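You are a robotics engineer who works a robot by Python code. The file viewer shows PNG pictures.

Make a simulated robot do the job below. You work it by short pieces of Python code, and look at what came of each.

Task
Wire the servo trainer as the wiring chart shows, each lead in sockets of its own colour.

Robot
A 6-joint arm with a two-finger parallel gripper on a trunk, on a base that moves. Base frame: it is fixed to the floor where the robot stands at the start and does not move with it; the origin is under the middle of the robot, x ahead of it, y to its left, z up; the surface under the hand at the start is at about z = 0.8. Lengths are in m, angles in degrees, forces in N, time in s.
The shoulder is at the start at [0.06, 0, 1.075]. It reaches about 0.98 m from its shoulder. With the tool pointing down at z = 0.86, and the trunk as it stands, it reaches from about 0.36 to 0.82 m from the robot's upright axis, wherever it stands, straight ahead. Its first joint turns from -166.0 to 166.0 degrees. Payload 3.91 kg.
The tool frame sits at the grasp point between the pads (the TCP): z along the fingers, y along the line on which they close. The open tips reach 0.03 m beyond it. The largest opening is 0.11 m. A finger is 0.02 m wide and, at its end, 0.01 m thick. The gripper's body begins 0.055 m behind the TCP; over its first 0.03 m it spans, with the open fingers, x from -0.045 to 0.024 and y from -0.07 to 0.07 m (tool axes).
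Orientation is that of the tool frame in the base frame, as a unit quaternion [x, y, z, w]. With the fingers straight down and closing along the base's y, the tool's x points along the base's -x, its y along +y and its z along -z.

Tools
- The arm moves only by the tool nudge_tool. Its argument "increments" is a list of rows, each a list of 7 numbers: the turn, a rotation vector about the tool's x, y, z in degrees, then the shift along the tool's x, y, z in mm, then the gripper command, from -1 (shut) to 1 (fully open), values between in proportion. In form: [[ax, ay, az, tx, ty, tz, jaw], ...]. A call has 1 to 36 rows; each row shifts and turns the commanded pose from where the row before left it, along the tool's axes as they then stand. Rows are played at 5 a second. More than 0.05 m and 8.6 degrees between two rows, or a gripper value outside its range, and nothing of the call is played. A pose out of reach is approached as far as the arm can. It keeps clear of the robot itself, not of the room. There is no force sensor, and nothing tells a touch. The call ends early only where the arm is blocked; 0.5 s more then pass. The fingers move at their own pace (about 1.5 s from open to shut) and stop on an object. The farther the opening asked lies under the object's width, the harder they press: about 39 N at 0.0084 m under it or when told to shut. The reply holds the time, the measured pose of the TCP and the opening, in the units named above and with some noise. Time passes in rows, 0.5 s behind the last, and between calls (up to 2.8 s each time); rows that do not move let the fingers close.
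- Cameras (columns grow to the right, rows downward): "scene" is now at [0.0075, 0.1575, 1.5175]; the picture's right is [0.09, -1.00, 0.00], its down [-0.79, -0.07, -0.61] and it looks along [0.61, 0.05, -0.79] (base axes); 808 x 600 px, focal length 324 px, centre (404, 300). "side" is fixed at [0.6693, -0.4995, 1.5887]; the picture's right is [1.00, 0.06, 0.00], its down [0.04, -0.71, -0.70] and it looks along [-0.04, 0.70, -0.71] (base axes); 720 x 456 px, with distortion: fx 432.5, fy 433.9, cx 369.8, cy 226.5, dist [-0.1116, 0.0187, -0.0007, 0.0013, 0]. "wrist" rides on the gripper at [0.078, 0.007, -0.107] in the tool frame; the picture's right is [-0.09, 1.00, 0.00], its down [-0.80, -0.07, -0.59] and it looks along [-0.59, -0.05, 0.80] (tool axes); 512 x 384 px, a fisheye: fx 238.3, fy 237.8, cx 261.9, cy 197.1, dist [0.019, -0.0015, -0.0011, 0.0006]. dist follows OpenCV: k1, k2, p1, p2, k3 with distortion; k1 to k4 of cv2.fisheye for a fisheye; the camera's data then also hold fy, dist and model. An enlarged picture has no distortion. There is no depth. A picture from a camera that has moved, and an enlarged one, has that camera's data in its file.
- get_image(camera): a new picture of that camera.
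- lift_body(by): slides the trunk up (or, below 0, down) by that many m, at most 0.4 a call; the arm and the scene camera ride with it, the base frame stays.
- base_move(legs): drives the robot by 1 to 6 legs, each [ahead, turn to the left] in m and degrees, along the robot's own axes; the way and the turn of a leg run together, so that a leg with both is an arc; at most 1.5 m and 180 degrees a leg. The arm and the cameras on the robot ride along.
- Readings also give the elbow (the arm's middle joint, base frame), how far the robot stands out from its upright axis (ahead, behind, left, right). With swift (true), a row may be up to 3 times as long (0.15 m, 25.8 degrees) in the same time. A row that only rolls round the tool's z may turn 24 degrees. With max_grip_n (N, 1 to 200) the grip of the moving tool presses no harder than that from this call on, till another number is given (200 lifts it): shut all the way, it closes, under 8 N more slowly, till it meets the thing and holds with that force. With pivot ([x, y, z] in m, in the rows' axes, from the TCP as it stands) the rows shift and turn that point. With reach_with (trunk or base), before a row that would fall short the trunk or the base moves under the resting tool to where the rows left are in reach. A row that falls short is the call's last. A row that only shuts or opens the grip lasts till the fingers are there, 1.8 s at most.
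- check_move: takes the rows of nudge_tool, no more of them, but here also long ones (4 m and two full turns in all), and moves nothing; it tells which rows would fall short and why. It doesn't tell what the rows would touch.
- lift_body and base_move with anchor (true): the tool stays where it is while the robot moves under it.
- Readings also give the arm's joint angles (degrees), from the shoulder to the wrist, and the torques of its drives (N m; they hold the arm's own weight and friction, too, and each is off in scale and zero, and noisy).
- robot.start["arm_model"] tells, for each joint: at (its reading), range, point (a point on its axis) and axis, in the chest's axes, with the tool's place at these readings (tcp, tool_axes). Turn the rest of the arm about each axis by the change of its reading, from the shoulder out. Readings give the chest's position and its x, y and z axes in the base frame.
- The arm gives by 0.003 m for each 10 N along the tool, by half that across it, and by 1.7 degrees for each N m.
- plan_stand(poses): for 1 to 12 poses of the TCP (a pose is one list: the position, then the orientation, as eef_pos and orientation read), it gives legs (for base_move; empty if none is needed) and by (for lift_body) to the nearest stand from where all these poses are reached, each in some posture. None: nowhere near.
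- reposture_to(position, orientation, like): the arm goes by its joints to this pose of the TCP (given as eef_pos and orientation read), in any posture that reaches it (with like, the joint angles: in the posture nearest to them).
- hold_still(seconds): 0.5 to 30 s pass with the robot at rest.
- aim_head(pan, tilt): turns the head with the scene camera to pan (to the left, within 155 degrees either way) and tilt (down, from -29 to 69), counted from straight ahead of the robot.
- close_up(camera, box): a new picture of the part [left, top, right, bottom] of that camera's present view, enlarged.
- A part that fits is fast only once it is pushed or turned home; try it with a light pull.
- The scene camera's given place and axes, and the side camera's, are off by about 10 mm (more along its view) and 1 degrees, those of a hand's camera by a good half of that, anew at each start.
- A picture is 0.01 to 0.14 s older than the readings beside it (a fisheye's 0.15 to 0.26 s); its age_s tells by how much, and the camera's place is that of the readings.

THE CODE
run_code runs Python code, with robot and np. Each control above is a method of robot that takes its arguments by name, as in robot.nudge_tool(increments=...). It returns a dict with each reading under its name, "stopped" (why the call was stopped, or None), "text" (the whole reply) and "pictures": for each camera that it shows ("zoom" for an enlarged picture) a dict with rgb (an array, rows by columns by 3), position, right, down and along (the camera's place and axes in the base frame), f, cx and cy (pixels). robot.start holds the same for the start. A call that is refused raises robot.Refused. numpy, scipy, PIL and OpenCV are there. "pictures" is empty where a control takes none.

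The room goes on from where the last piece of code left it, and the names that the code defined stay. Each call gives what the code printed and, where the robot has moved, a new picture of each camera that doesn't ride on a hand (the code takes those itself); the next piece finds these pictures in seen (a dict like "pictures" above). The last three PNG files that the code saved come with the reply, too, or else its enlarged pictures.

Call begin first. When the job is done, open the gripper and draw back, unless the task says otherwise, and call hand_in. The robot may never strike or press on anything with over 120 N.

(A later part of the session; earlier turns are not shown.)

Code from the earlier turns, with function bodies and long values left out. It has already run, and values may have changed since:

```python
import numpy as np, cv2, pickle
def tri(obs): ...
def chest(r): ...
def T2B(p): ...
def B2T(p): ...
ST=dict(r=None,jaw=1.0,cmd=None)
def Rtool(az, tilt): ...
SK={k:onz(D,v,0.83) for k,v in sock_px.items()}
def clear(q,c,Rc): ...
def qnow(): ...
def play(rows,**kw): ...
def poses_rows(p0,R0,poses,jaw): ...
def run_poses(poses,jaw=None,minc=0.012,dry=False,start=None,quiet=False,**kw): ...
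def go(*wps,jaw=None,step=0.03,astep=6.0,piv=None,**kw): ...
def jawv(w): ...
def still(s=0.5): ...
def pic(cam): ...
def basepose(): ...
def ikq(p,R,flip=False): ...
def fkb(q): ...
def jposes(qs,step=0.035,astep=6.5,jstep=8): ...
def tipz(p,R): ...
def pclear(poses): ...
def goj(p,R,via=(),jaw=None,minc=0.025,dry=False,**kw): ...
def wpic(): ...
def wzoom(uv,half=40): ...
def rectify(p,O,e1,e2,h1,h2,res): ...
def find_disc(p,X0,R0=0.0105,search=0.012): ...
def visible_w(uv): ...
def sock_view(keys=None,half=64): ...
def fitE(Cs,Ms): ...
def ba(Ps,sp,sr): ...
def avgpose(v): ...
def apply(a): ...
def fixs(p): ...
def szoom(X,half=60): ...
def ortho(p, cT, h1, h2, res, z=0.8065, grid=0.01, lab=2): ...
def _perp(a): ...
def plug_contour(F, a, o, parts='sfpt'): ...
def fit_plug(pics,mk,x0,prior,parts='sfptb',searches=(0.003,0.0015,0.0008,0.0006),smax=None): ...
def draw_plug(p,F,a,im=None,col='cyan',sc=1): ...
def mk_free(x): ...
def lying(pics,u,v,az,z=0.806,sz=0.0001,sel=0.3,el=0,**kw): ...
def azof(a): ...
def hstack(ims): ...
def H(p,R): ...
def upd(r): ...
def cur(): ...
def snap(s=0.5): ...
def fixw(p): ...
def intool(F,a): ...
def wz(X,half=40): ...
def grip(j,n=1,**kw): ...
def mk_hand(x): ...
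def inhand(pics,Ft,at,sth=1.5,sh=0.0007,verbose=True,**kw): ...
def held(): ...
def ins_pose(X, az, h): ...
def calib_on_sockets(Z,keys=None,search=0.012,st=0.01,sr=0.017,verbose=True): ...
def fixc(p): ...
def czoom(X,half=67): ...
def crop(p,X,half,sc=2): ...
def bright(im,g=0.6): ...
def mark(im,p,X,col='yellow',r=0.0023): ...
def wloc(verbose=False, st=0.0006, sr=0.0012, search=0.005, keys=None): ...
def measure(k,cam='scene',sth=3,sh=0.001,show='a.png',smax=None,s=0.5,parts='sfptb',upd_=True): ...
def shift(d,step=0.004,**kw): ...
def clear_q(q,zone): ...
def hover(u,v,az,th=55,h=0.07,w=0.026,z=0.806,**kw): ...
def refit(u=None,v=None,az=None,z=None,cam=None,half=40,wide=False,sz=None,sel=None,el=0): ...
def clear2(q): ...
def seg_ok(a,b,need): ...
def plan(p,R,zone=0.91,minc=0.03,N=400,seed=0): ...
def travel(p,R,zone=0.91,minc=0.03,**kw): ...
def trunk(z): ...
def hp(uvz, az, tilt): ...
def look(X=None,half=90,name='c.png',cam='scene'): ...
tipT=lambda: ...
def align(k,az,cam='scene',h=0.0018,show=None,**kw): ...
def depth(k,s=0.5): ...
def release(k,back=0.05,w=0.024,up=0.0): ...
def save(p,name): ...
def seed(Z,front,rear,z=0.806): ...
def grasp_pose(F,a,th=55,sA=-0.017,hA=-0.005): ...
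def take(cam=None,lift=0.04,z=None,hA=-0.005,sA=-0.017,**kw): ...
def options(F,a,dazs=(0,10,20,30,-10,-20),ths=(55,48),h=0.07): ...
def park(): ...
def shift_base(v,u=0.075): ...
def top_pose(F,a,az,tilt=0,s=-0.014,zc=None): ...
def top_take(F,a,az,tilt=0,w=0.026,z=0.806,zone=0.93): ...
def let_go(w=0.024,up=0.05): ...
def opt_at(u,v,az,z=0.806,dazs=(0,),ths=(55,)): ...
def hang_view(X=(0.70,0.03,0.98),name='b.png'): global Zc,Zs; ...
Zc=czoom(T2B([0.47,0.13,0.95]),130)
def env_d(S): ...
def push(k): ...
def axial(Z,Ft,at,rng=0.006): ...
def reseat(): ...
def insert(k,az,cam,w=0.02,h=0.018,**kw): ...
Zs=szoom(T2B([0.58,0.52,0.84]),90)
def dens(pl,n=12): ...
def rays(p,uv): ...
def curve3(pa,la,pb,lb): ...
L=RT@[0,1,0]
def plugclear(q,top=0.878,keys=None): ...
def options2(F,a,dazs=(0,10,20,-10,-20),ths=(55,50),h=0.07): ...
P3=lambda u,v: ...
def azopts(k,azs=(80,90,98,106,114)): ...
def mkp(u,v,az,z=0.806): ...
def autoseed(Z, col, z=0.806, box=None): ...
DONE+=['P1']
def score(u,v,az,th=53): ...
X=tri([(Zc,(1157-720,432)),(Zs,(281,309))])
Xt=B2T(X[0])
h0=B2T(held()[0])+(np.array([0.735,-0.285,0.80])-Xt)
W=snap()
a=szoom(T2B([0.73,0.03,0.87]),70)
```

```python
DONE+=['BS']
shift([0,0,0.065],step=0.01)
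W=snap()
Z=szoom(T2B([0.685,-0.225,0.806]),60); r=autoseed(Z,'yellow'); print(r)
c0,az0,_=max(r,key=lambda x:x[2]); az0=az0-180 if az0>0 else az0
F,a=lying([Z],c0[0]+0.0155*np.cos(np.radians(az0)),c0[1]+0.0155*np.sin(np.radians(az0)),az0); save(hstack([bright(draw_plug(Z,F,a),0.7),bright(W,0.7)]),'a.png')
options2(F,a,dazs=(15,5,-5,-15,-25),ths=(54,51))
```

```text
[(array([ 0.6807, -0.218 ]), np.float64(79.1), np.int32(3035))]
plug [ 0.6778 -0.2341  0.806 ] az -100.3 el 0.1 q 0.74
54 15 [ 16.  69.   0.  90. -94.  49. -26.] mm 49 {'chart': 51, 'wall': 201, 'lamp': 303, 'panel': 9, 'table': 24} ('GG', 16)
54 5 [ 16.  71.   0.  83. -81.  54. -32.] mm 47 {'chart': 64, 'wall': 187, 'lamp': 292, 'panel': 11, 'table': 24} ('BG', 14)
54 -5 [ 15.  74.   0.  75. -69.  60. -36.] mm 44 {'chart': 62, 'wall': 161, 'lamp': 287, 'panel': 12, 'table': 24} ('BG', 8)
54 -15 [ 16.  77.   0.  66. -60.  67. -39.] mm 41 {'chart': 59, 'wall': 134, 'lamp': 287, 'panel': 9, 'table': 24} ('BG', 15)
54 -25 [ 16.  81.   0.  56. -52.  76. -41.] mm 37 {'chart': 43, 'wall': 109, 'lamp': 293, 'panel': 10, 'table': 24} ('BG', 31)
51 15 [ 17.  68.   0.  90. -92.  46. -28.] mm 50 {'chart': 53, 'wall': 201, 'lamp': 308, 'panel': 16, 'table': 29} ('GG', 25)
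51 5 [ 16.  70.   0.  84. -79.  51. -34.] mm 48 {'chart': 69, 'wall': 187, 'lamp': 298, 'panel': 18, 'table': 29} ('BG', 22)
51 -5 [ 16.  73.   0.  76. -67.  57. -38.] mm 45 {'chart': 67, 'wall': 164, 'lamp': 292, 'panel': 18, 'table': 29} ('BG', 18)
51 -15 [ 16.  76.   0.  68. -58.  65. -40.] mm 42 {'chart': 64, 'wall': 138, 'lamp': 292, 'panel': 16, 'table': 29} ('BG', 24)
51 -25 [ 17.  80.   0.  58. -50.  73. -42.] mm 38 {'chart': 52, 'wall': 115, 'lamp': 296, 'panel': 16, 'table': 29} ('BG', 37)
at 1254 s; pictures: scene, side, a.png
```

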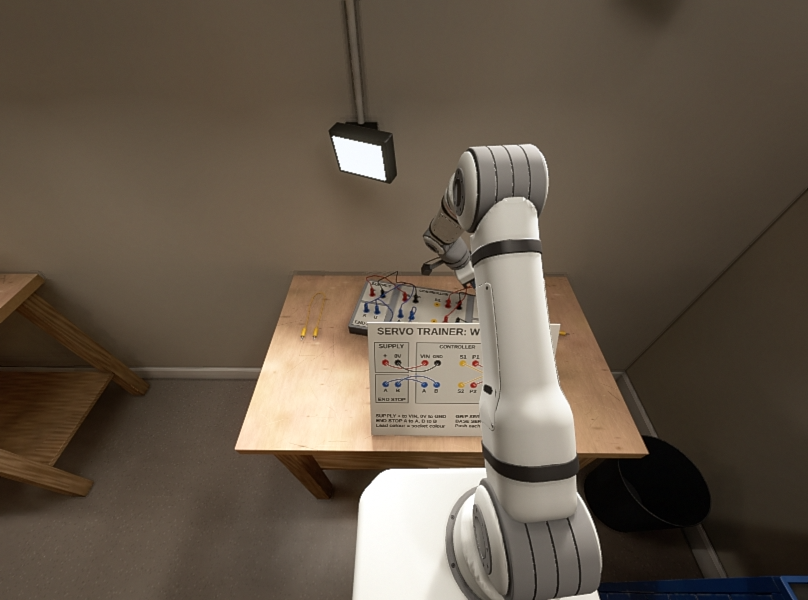

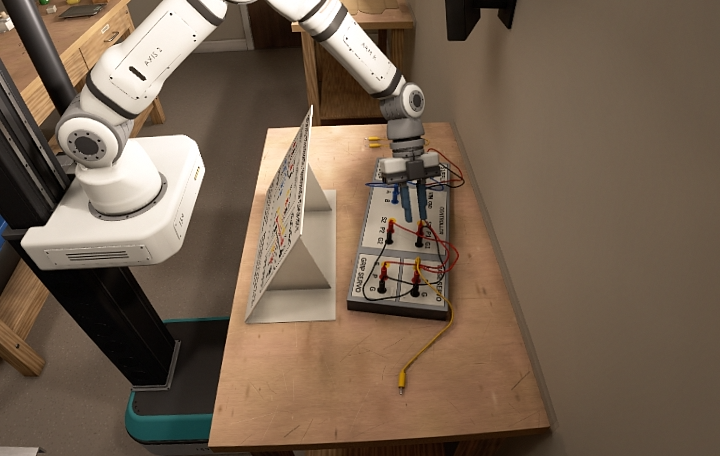

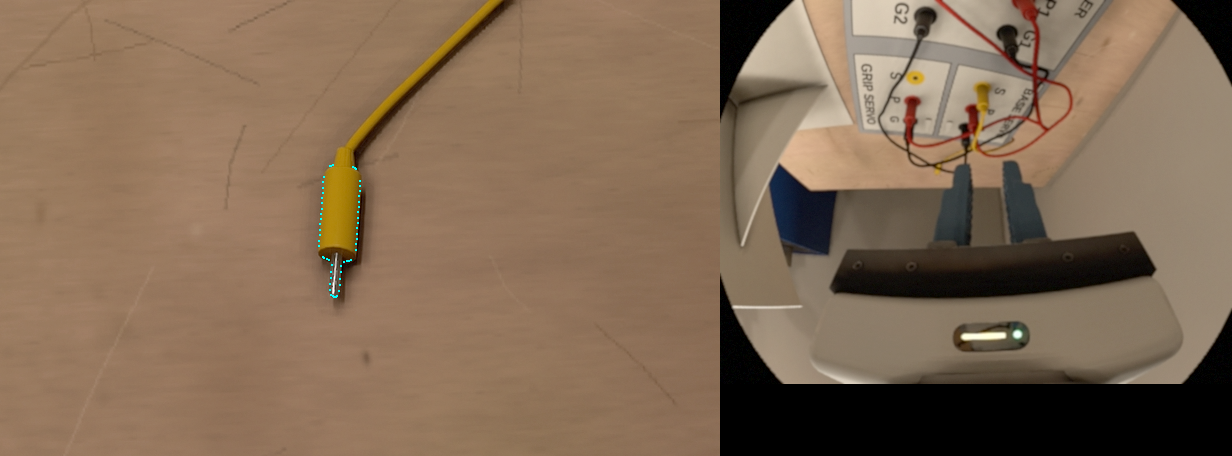

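```python
ST['daz']=-25
im=hover(0.6778,-0.2341,-100.3,th=51,h=0.07,w=0.032,zone=0.94)
save(hstack([im,refit()]),'a.png')
```

```text
end clearances [ 0.124  0.151  0.108  0.09   0.13  -0.01 ] [0.103 0.115 0.295 0.07  0.068 0.007]
at [ 0.6918 -0.2055  0.8973] err mm [ 1.1 -2.  -0.4] deg [-0.1   0.   -0.13] open 0.032 minclear ('panel', np.float64(0.07))
plug [ 0.678  -0.2349  0.806 ] az -100.6 el -0.4 q 0.91
at 1259 s; pictures: scene, side, a.png
```

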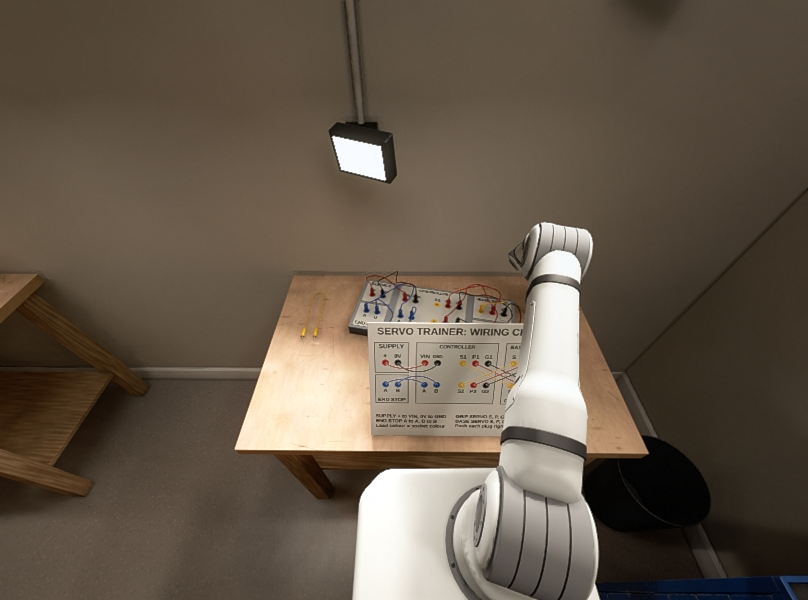

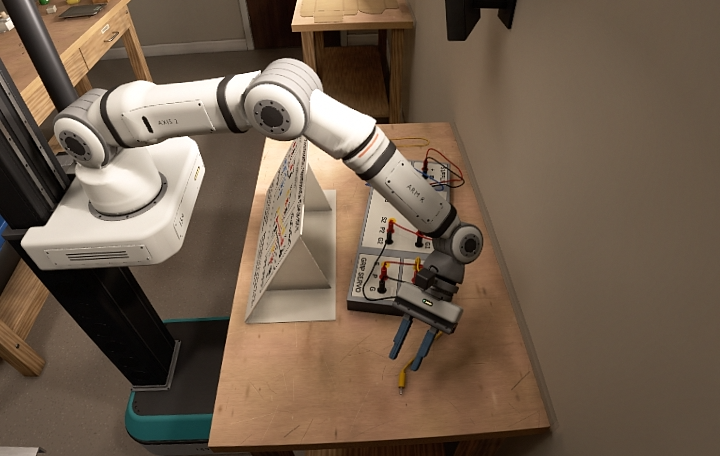

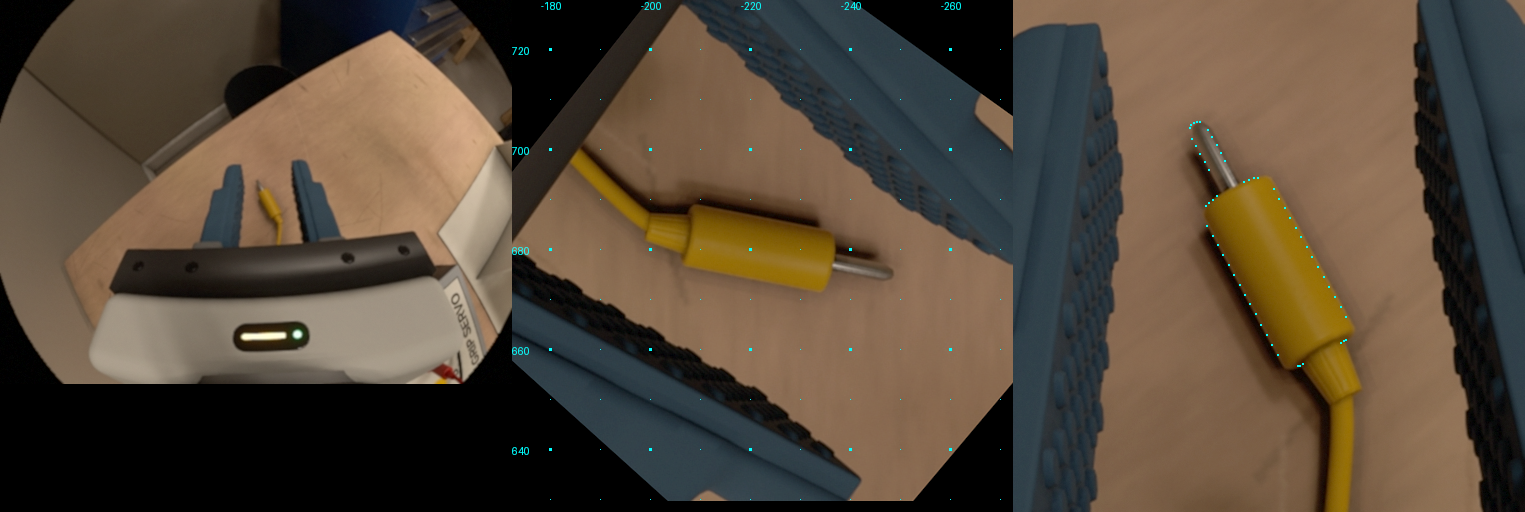

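```python
im=take(lift=0.07,sA=-0.016)
reseat(); Z=wz(held()[0],45); ST['Ft'],ST['at']=inhand([Z],ST['Ft'],ST['at']); save(hstack([im,bright(draw_plug(Z,*held()),0.7)]),'a.png')
azopts('S2',(70,80,90,98,106,114,122))
```

```text
plug [ 0.6769 -0.2349  0.806 ] az -100.3 el -0.4 q 0.75
opening 0.011
inhand F [ 5.49  0.1  41.66] tip [14.3   0.1  52.54] th 51.0 psi 0.0 q 0.70
axial mm -0.0
inhand F [ 5.79  0.2  40.91] tip [14.71  0.06 51.69] th 50.4 psi -0.6 q 0.75
70 [-17.  67.   0.  73. -33.  70. 148.] {'chart': 111, 'wall': 142, 'lamp': 109, 'panel': 50, 'table': 90} ('GND', 24) [[0.761 0.324 0.911 0.021]]
80 [-19.  65.   0.  79. -38.  64. 145.] {'chart': 106, 'wall': 162, 'lamp': 124, 'panel': 50, 'table': 90} ('EB', 14) [[0.733 0.333 0.911 0.021]]
90 [-20.  62.   0.  85. -45.  58. 144.] {'chart': 92, 'wall': 179, 'lamp': 141, 'panel': 50, 'table': 90} ('EB', 22) [[0.705 0.336 0.911 0.021]]
98 [-20.  60.   0.  90. -51.  53. 143.] {'chart': 79, 'wall': 185, 'lamp': 155, 'panel': 50, 'table': 90} ('CB', 24) [[0.683 0.336 0.911 0.021]]
106 [-20.  59.   0.  95. -58.  48. 144.] {'chart': 65, 'wall': 193, 'lamp': 167, 'panel': 50, 'table': 90} ('CB', 25) [[0.66  0.332 0.911 0.021]]
114 [-21.  57.   0.  99. -67.  44. 145.] {'chart': 50, 'wall': 201, 'lamp': 181, 'panel': 52, 'table': 90} ('CA', 25) [[0.638 0.325 0.911 0.021]]
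122 [-20.  56.   0. 104. -76.  40. 148.] {'chart': 35, 'wall': 210, 'lamp': 195, 'panel': 59, 'table': 90} ('CA', 24) [[0.618 0.315 0.911 0.021]]
at 1266 s; pictures: scene, side, a.png
```

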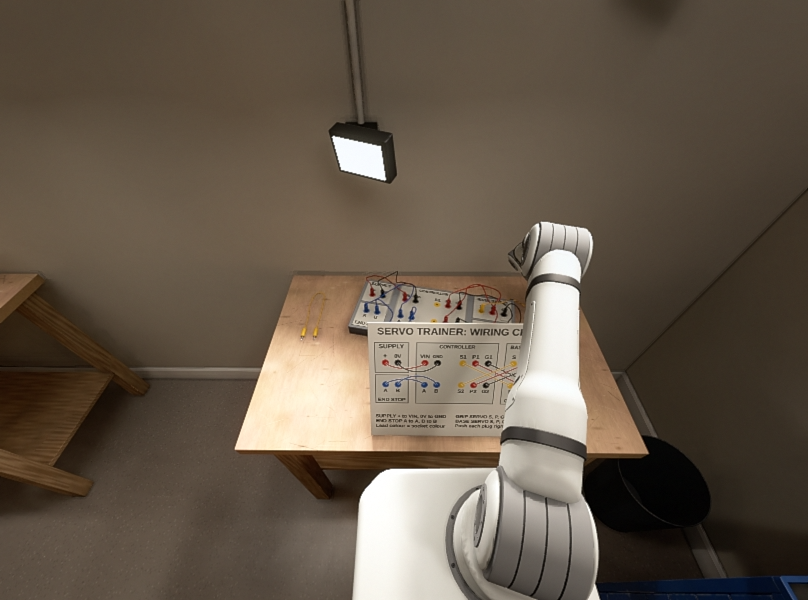

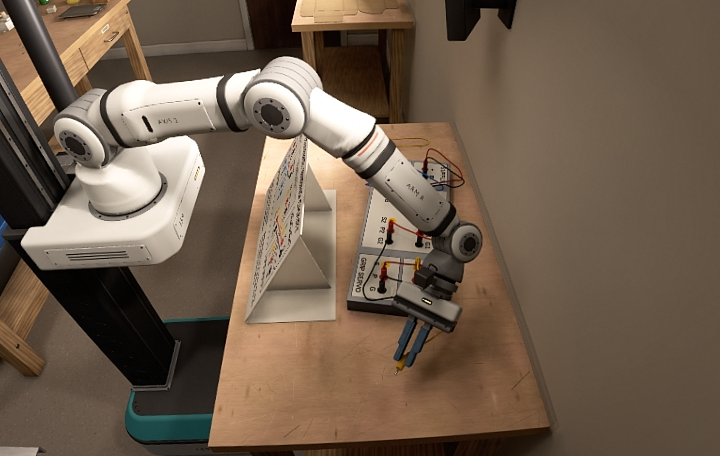

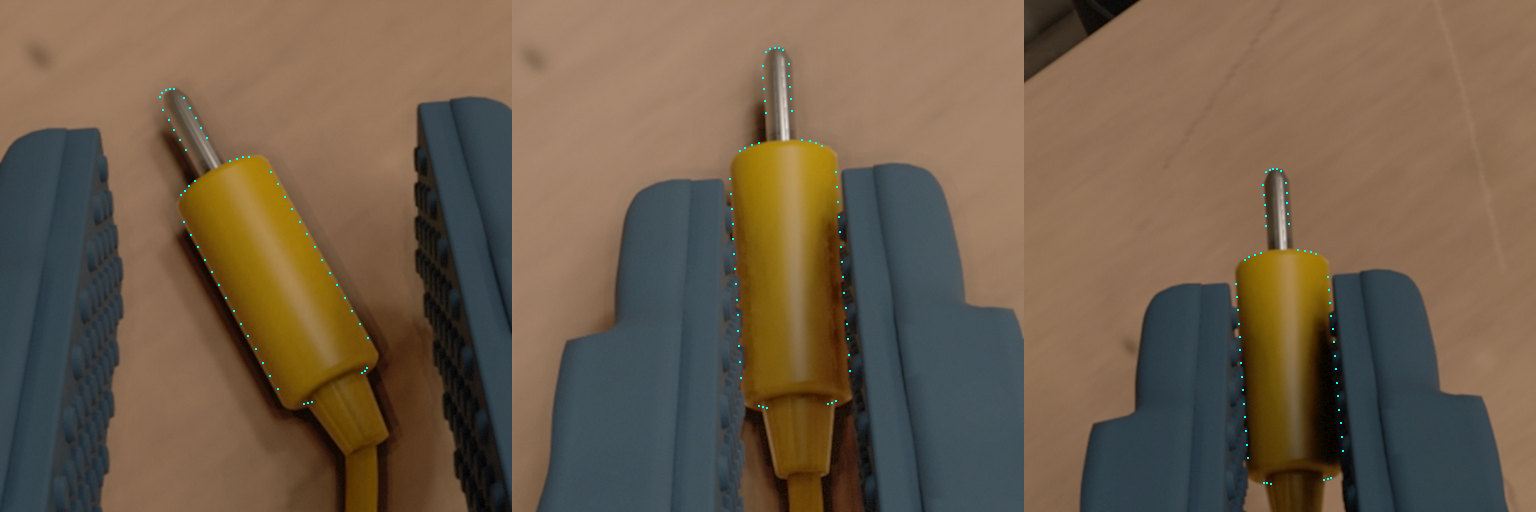

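```python
vs=[hp([.685,-.225,.92],-135,35),hp([.70,-.20,.95],-150,18),hp([.71,-.18,.96],180,0),hp([.73,-.15,.965],120,-15)]
via=[ikq(*w) for w in vs]
for q in via: print(q.round(),plugclear(q))
goj(*ins_pose(P3(.74,-.08),102,.10),via=via,step=0.015,astep=6)
go(ins_pose(P3(.73,0.04),102,.11),ins_pose(SK['S2']-L*0.03,104,.10),ins_pose(SK['S2']+L*0.003,106,.075),ins_pose(SK['S2'],106,.03),step=0.012)
W=snap()
a=szoom(T2B([0.72,0.10,0.87]),100)
save(hstack([bright(a,0.7),bright(W,0.7)]),'a.png')
```

```text
[ 21.  65.   0.  62. -33.  73. -50.] ('BG', 120)
[ 24.  59.   0.  63. -15.  69. -47.] ('BG', 164)
[ 28.  51.   0.  76.   0.  54. -27.] ('BG', 186)
[ 22.  45.   0.  88. -16.  37.  51.] ('BG', 180)
at [ 0.7355 -0.0597  0.9894] err mm [ 0.3 -0.7  0.3] deg [ 0.28 -0.32 -0.08] open 0.011 minclear ('panel', np.float64(0.081))
at [0.6938 0.1944 0.9202] err mm [1.2 0.6 1.1] deg [-0.02 -0.03 -0.16] open 0.011 minclear ('chart', np.float64(0.072))
at 1281 s; pictures: scene, side, a.png
```

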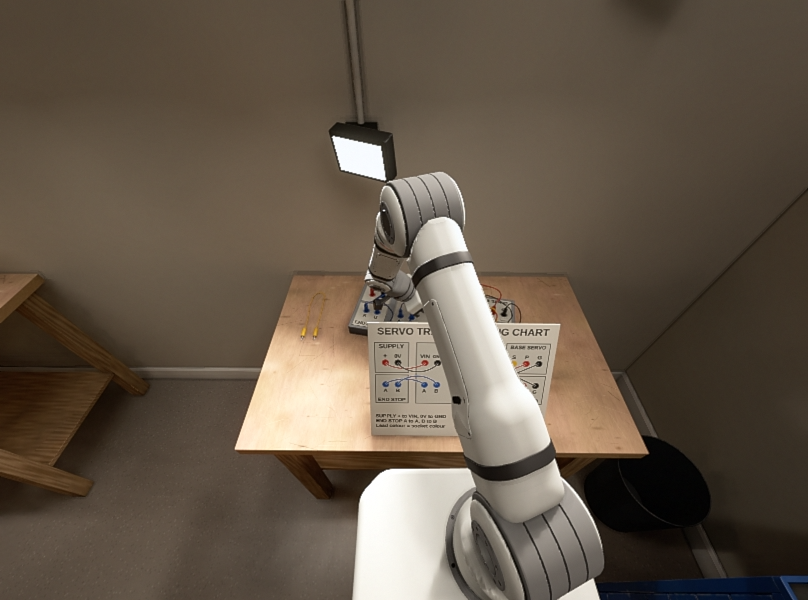

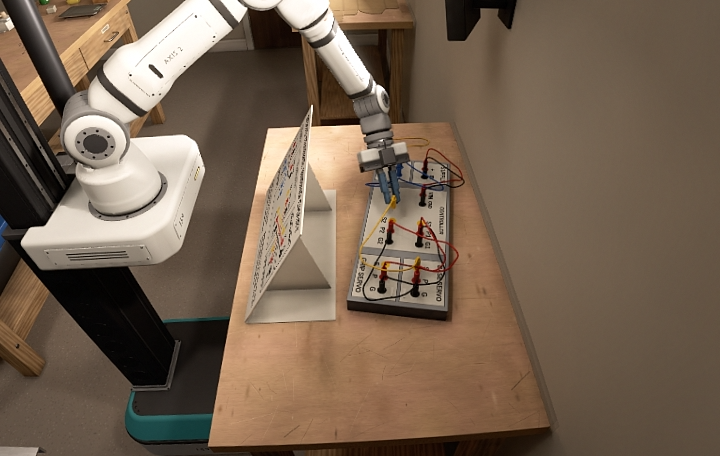

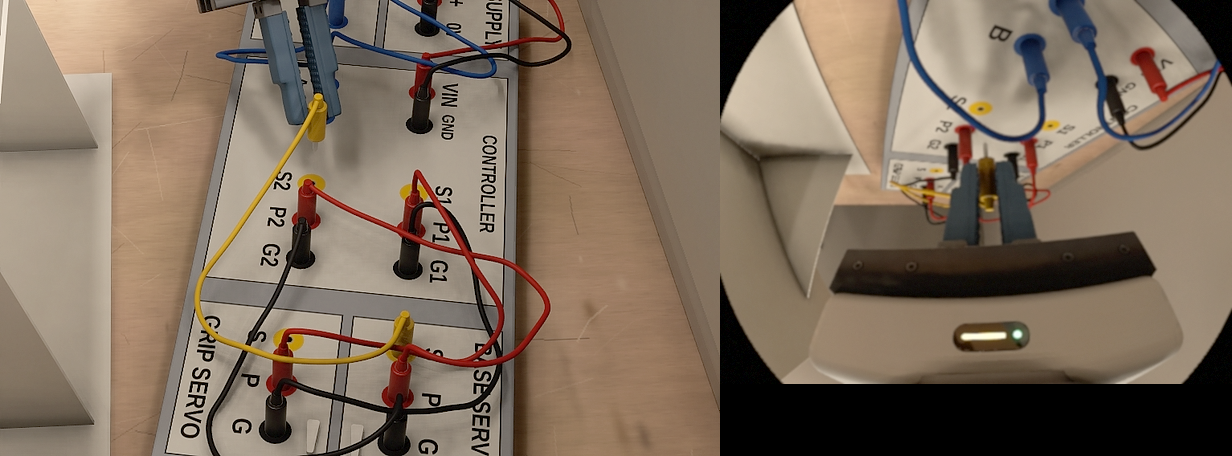

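```python
measure('S2',cam='side',sth=2,show=None); i0=ST['im']
go(ins_pose(SK['S2'],106,0.004),piv=tipT(),step=0.008,astep=3,quiet=True)
measure('S2',cam='side',sth=0.5,sh=0.0002,show=None,upd_=False)
save(np.vstack([i0,ST['im']]),'a.png'); save(bright(wpic(),0.7),'b.png')
```

```text
inhand F [ 5.92 -0.01 40.83] tip [15.08 -0.   51.41] th 49.1 psi 0.0 q 0.82
  tip-socket mm [ 1.57  0.01 30.81] lean deg [-0.1  1.3] n 2 2
inhand F [ 5.94 -0.02 40.71] tip [15.07 -0.02 51.32] th 49.3 psi 0.0 q 0.88
  tip-socket mm [0.28 0.21 3.85] lean deg [0.2 0.1] n 2 2
at 1283 s; pictures: scene, side, a.png, b.png
```

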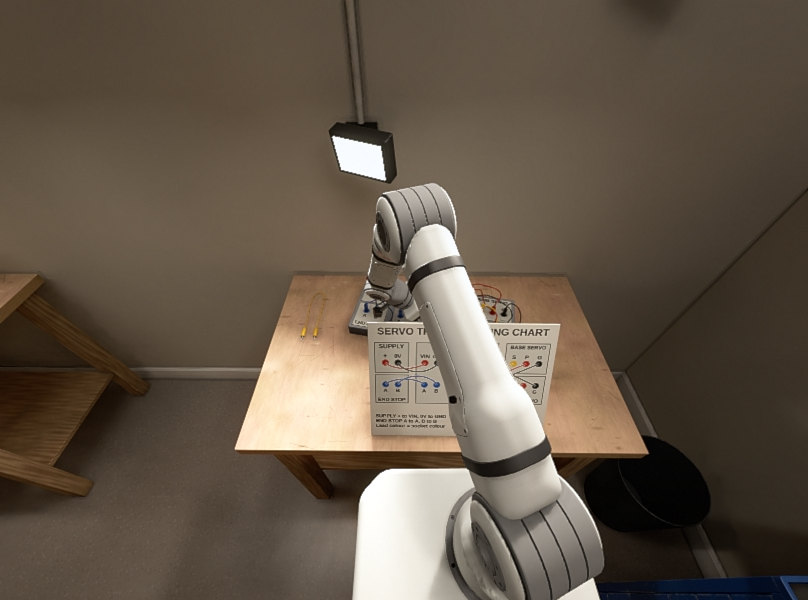

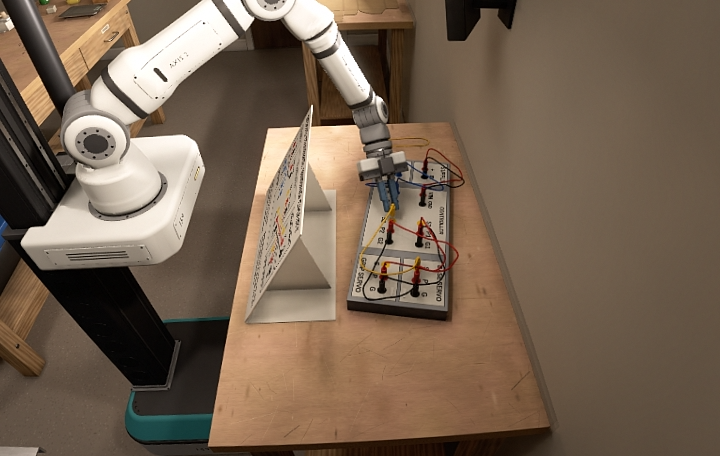

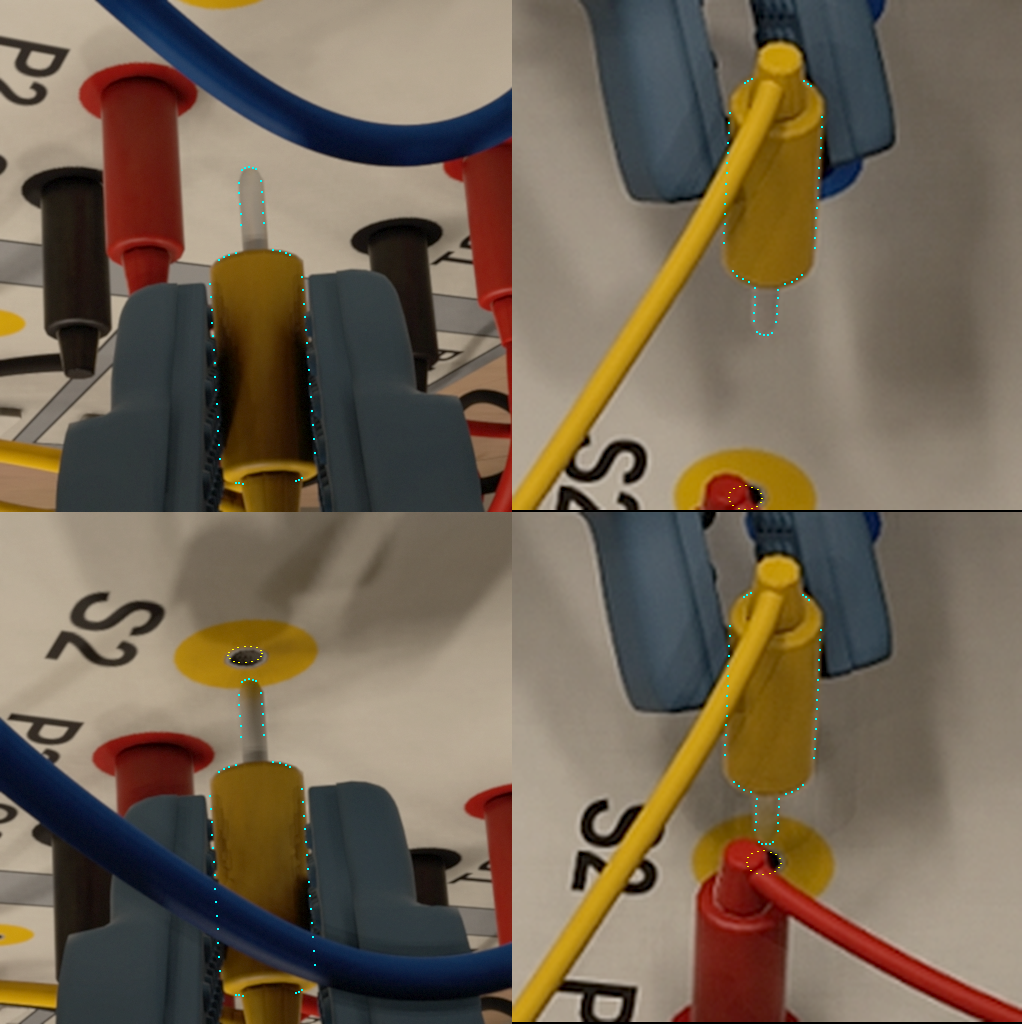

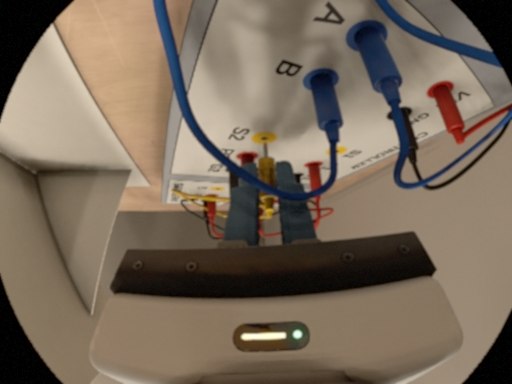

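```python
align('S2',106,cam=None,sth=0.4,sh=0.00015); save(ST['im0'],'a.png'); im=push('S2')
save(hstack([im,release('S2',w=0.02)]),'b.png'); print(ST['r']['opening'])
```

```text
inhand F [ 5.88  0.07 40.87] tip [15.02  0.11 51.48] th 49.3 psi 0.2 q 0.84
  tip-socket mm [0.41 0.2  3.84] lean deg [0.3 0.1] n 2 0
inhand F [ 5.88  0.06 40.8 ] tip [15.03  0.18 51.4 ] th 49.2 psi 0.5 q 0.86
  tip-socket mm [-0.29  0.13  1.86] lean deg [0.6 0.2] n 2 0
  tip mm [ 0.26 -0.66 -4.25] n 2 rear slip 0.6 tq -29.89 open 0.011
  tip mm [  0.06  -0.17 -13.74] n 1 rear slip -0.3 tq -21.92 open 0.011
  tip mm [  0.22  -0.3  -13.87] n 1 rear slip 0.1 tq -18.42 open 0.011
  tip mm [  0.48  -0.73 -14.25] n 1 rear slip 0.1 tq -33.84 open 0.011
depths mm [ 4.9 13.5 14.  14.4] rise under pull 0.1
0.02
at 1295 s; pictures: scene, side, a.png, b.png
```

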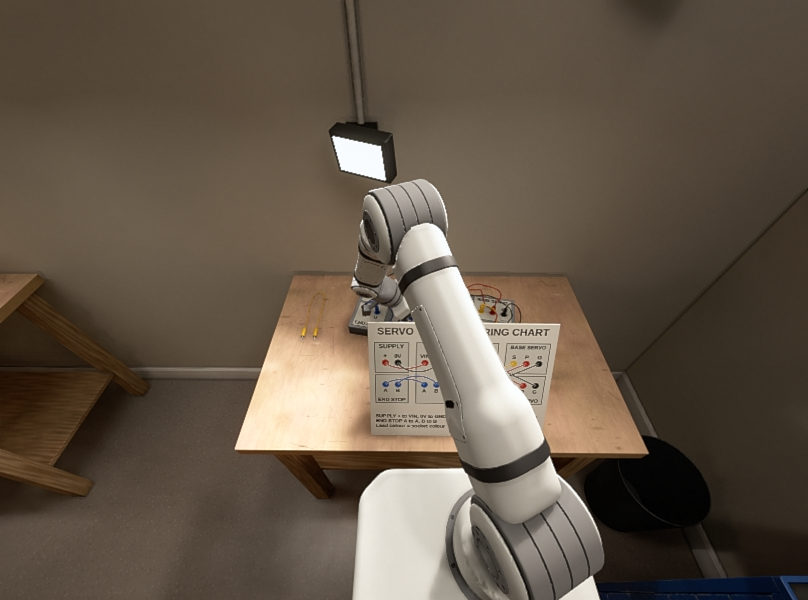

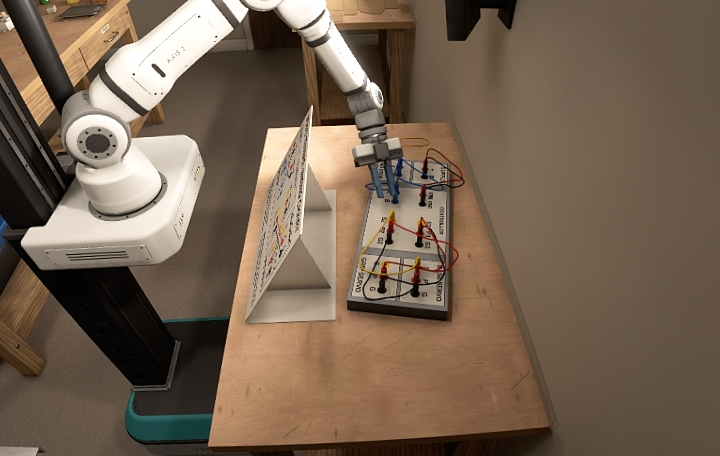

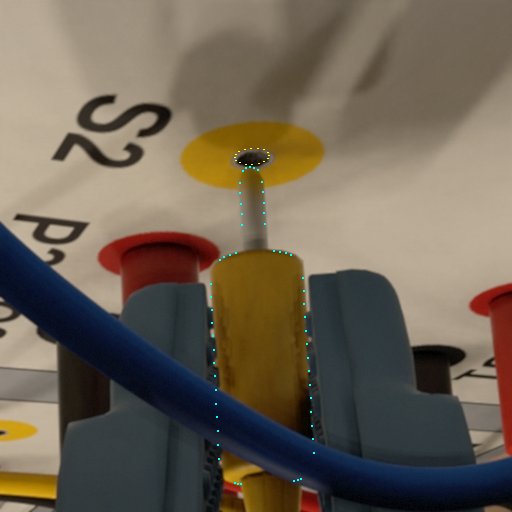

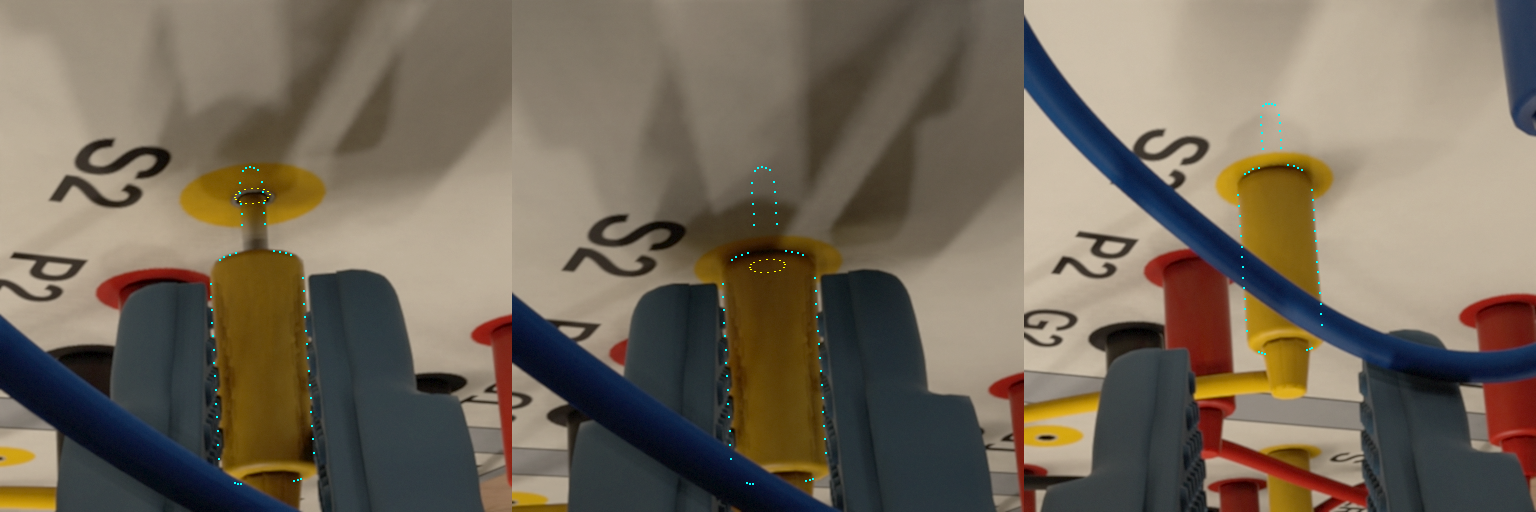

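```python
DONE+=['S2']
shift([0,0,0.06],step=0.008)
W=snap(); 
save(bright(W,0.7),'b.png')
c,Rc=chest(ST['r'])
for tilt in (0,-10):
    p,R=top_pose(*mkp(0.666,0.541,180),180,tilt); q=ikq(p,R); print(q.round(),{k:int(v*1000) for k,v in clear(q,c,Rc).items()})
    p,R=top_pose(*mkp(0.45,0.52,180),180,tilt); q=ikq(p,R); print(q.round(),{k:int(v*1000) for k,v in clear(q,c,Rc).items()})
```

```text
[-37.  72.   0.  61.  -0.  47.  38.] {'chart': 93, 'wall': 212, 'lamp': 162, 'panel': 56, 'table': 86}
[-50.  55.   0. 103.  -0.  21.  51.] {'chart': 101, 'wall': 425, 'lamp': 328, 'panel': 184, 'table': 86}
[-39.  68.   0.  70. -11.  34.  49.] {'chart': 109, 'wall': 240, 'lamp': 186, 'panel': 58, 'table': 82}
[-54.  54.   0. 108. -35.  14.  88.] {'chart': 101, 'wall': 456, 'lamp': 361, 'panel': 201, 'table': 82}
at 1297 s; pictures: scene, side, b.png
```

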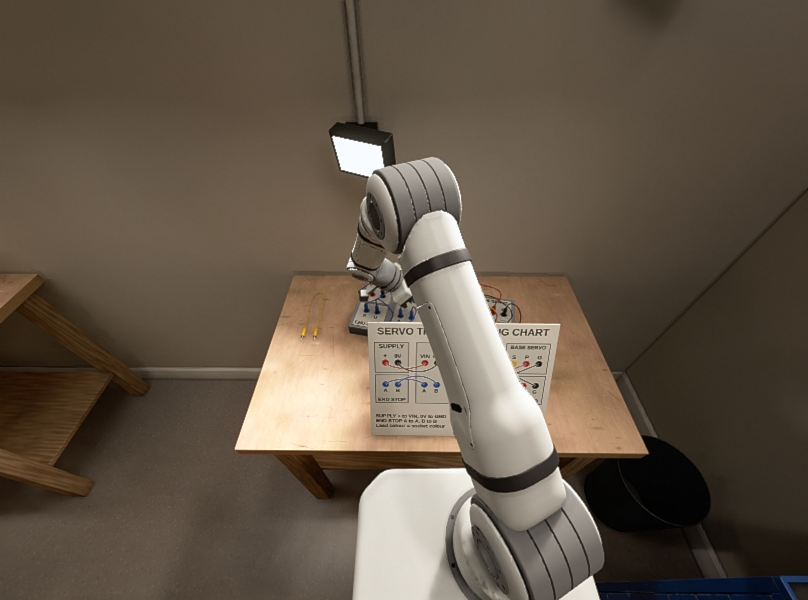

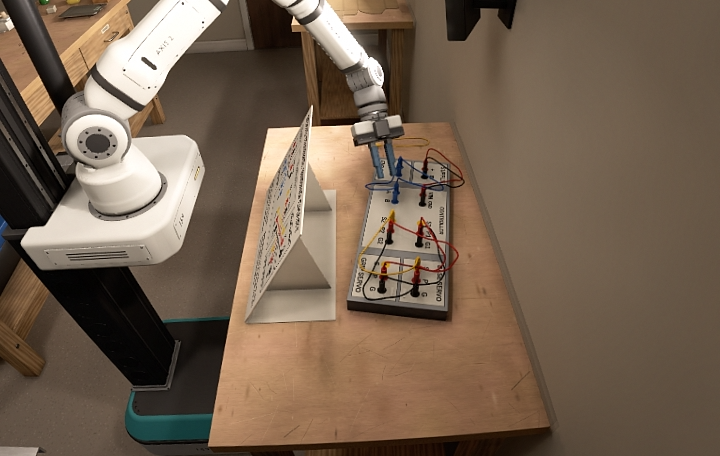

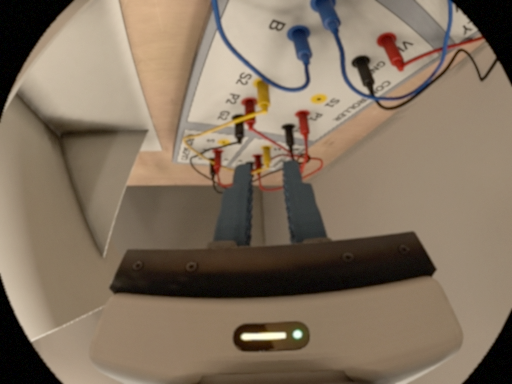

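```python
travel(T2B([0.66,0.42,1.05]),Rtool(165,0),zone=0.94)
F,a=mkp(0.666,0.541,180)
im=top_take(F,a,180,tilt=0,w=0.026,zone=0.94)
shift([0,0,0.012],step=0.006)
W=snap(); save(hstack([im,bright(W,0.8)]),'a.png')
```

```text
end clearances [ 0.073  0.204  0.121  0.082  0.122 -0.018] [0.107 0.235 0.1   0.156 0.194 0.06 ]
at [0.6633 0.4197 1.0506] err mm [ 3.3 -0.3  0.6] deg [-0.12 -0.11 -0.1 ] open 0.02 minclear ('chart', np.float64(0.067))
at [0.6791 0.5405 0.8906] err mm [-0.9 -0.5 -0.9] deg [-0.01  0.23  0.33] open 0.026 minclear ('lamp', np.float64(0.079))
plug [0.6655 0.5413 0.806 ] az 180.3 el -0.1 q 0.79
opening 0.0107
at 1307 s; pictures: scene, side, a.png
```

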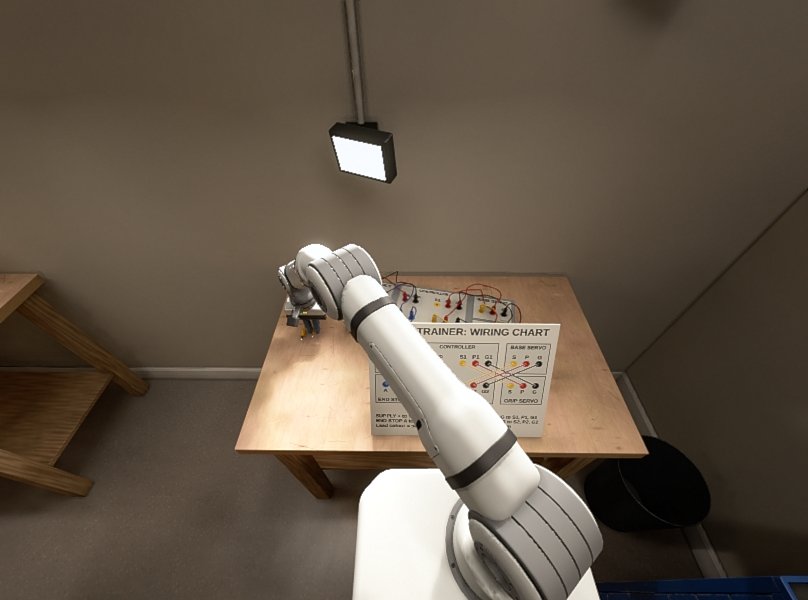

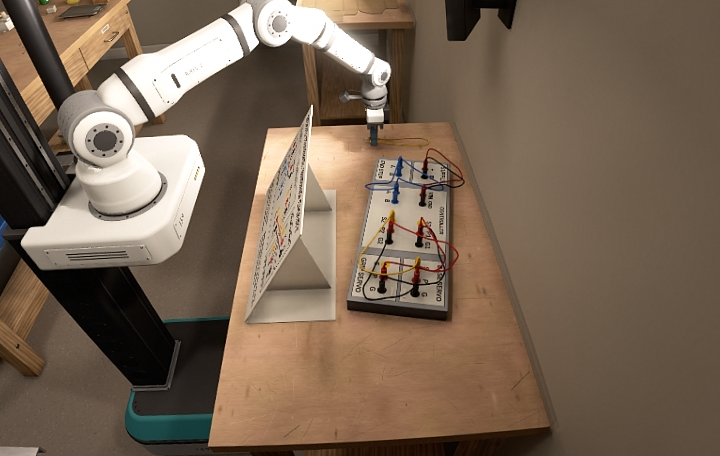

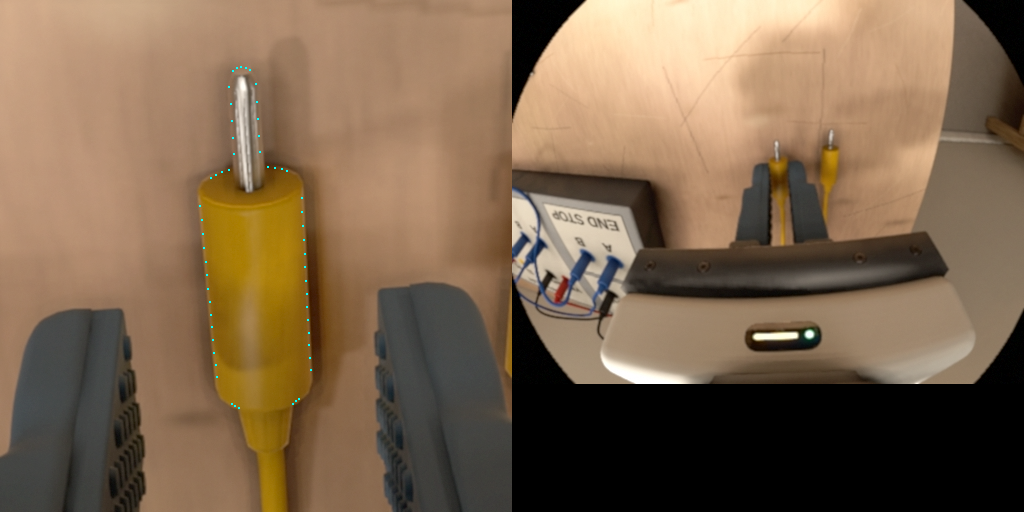

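```python
go(hp([0.55,0.53,0.818],180,0),hp([0.435,0.52,0.818],180,0),hp([0.44,0.52,0.812],180,0),step=0.012)
go(hp([0.44,0.52,0.8068],180,0),step=0.003,minc=0.008)
let_go(w=0.026,up=0.06)
W=snap(); Z=wz(T2B([0.455,0.52,0.806]),50)
save(hstack([bright(W,0.9),bright(ortho(Z,(0.455,0.52),0.05,0.05,0.0002,z=0.806),0.9)]),'a.png')
```

```text
at [0.4526 0.519  0.8373] err mm [-1.4 -1.  -0.2] deg [ 0.12 -0.11 -0.24] open 0.0107 minclear ('panel', np.float64(0.066))
at [0.4537 0.5205 0.8326] err mm [-0.3  0.5  0.3] deg [-0.44 -0.26  0.33] open 0.0107 minclear ('table', np.float64(0.087))
at 1316 s; pictures: scene, side, a.png
```

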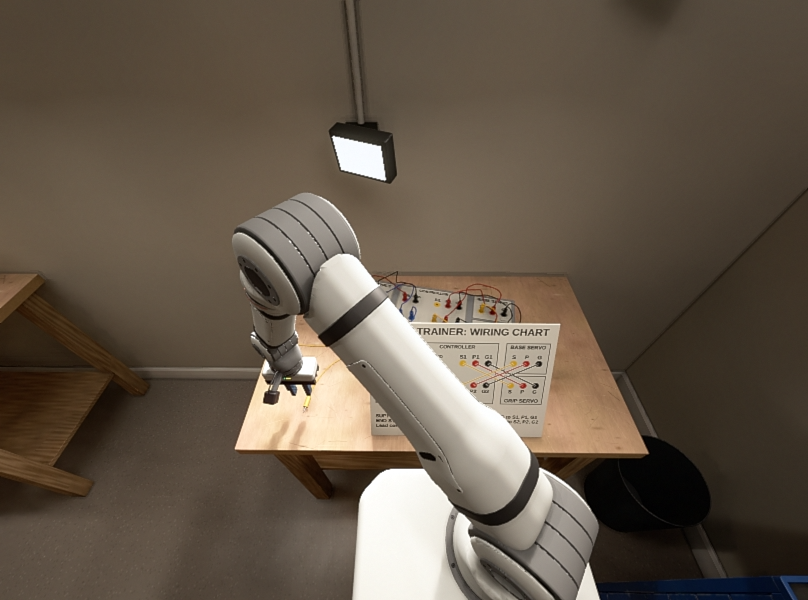

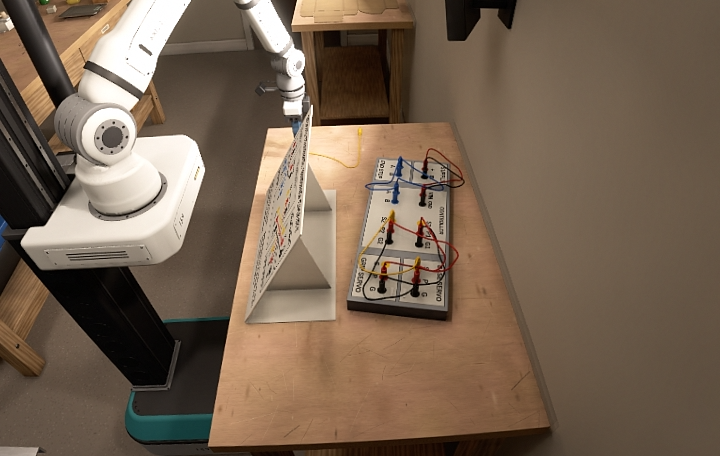

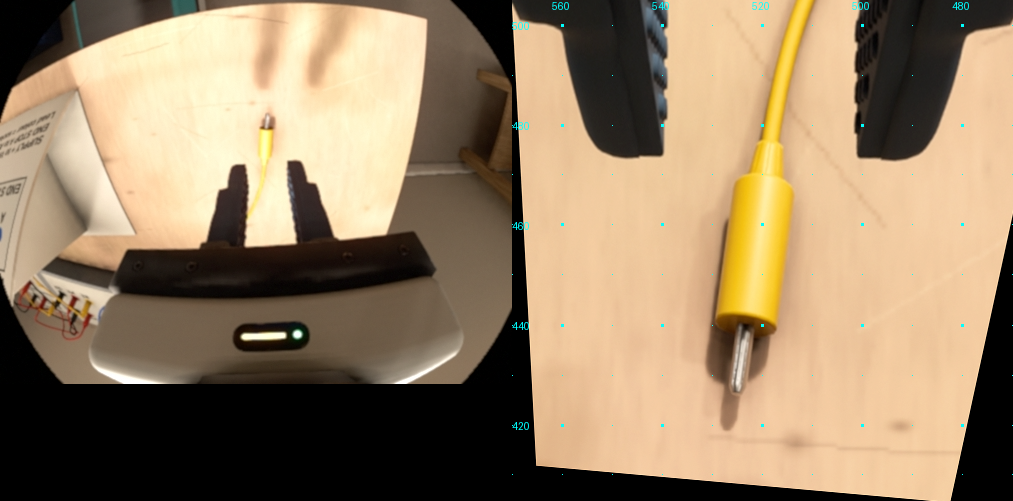

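```python
F,a=lying([Z],0.441,0.523,173); options2(F,a,dazs=(0,8),ths=(56,))
ST['daz']=5
f=B2T(F)
im=hover(f[0],f[1],azof(a),th=56,h=0.05,w=0.026,zone=0.93)
save(hstack([im,refit()]),'a.png')
```

```text
plug [0.4426 0.5229 0.806 ] az 172.5 el -0.0 q 0.82
56 0 [-36.  77.   0.  69.  35.  83.  23.] mm 30 {'chart': 37, 'wall': 256, 'lamp': 216, 'panel': 62, 'table': 21} ('EA', 93)
56 8 [-37.  79.   0.  64.  30.  87.  22.] mm 26 {'chart': 41, 'wall': 252, 'lamp': 222, 'panel': 74, 'table': 21} ('EA', 110)
at [0.4804 0.5188 0.8749] err mm [ 1.7 -1.1 -1.2] deg [ 0.43  0.27 -0.09] open 0.0258 minclear ('table', np.float64(0.071))
plug [0.4408 0.5241 0.806 ] az 172.7 el -0.4 q 0.88
at 1319 s; pictures: scene, side, a.png
```

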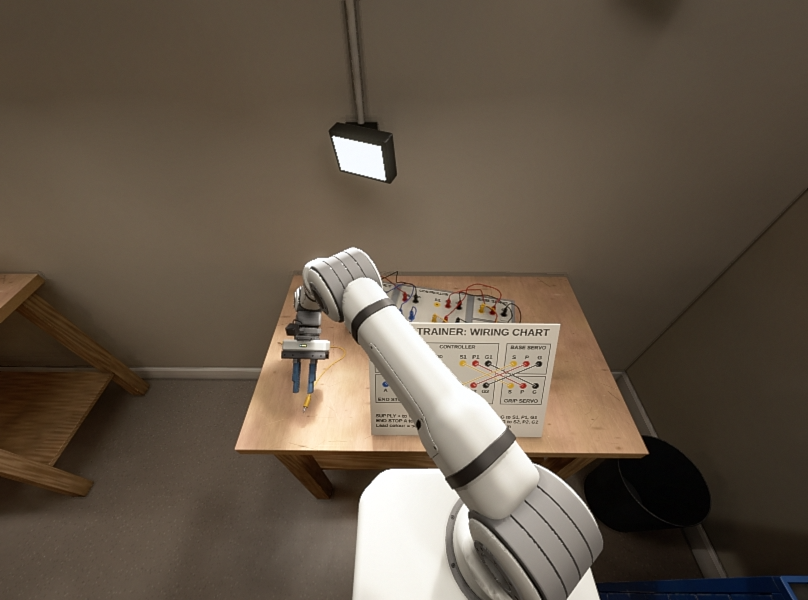

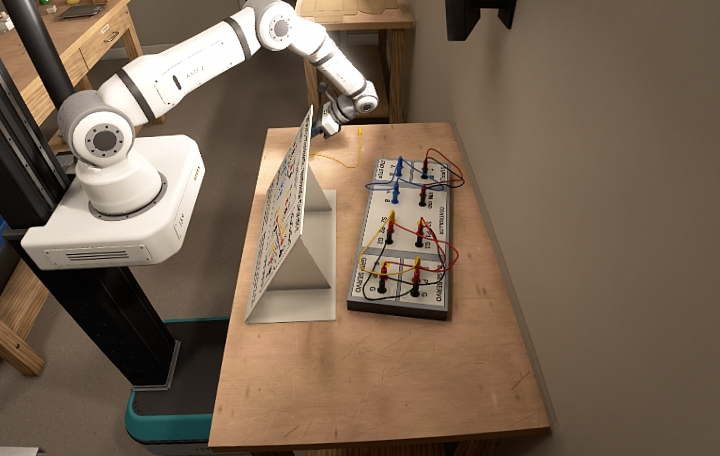

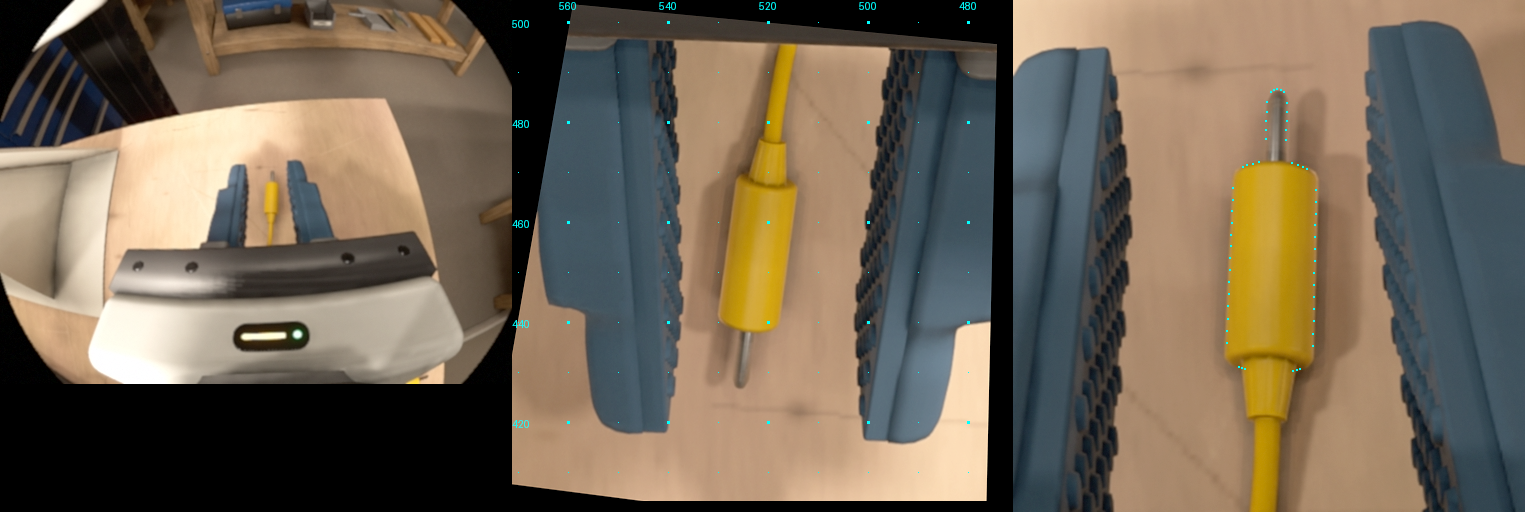

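```python
im=take(lift=0.04); save(im,'a.png')
reseat()
go(hp([0.42,0.49,0.92],180,42),hp([0.42,0.48,1.0],183,25),hp([0.45,0.48,1.08],183,12),hp([0.48,0.48,1.17],183,8),step=0.012)
```

```text
plug [0.4395 0.5238 0.806 ] az 173.0 el -0.4 q 0.91
opening 0.0104
inhand F [ 3.27  0.01 42.23] tip [10.89  0.05 53.97] th 57.0 psi 0.2 q 0.49
axial mm -0.0
at [0.4885 0.4787 1.2143] err mm [-0.6 -1.8  2.9] deg [-0.16  0.27  0.08] open 0.0104 minclear ('chart', np.float64(0.067))
at 1332 s; pictures: scene, side, a.png
```

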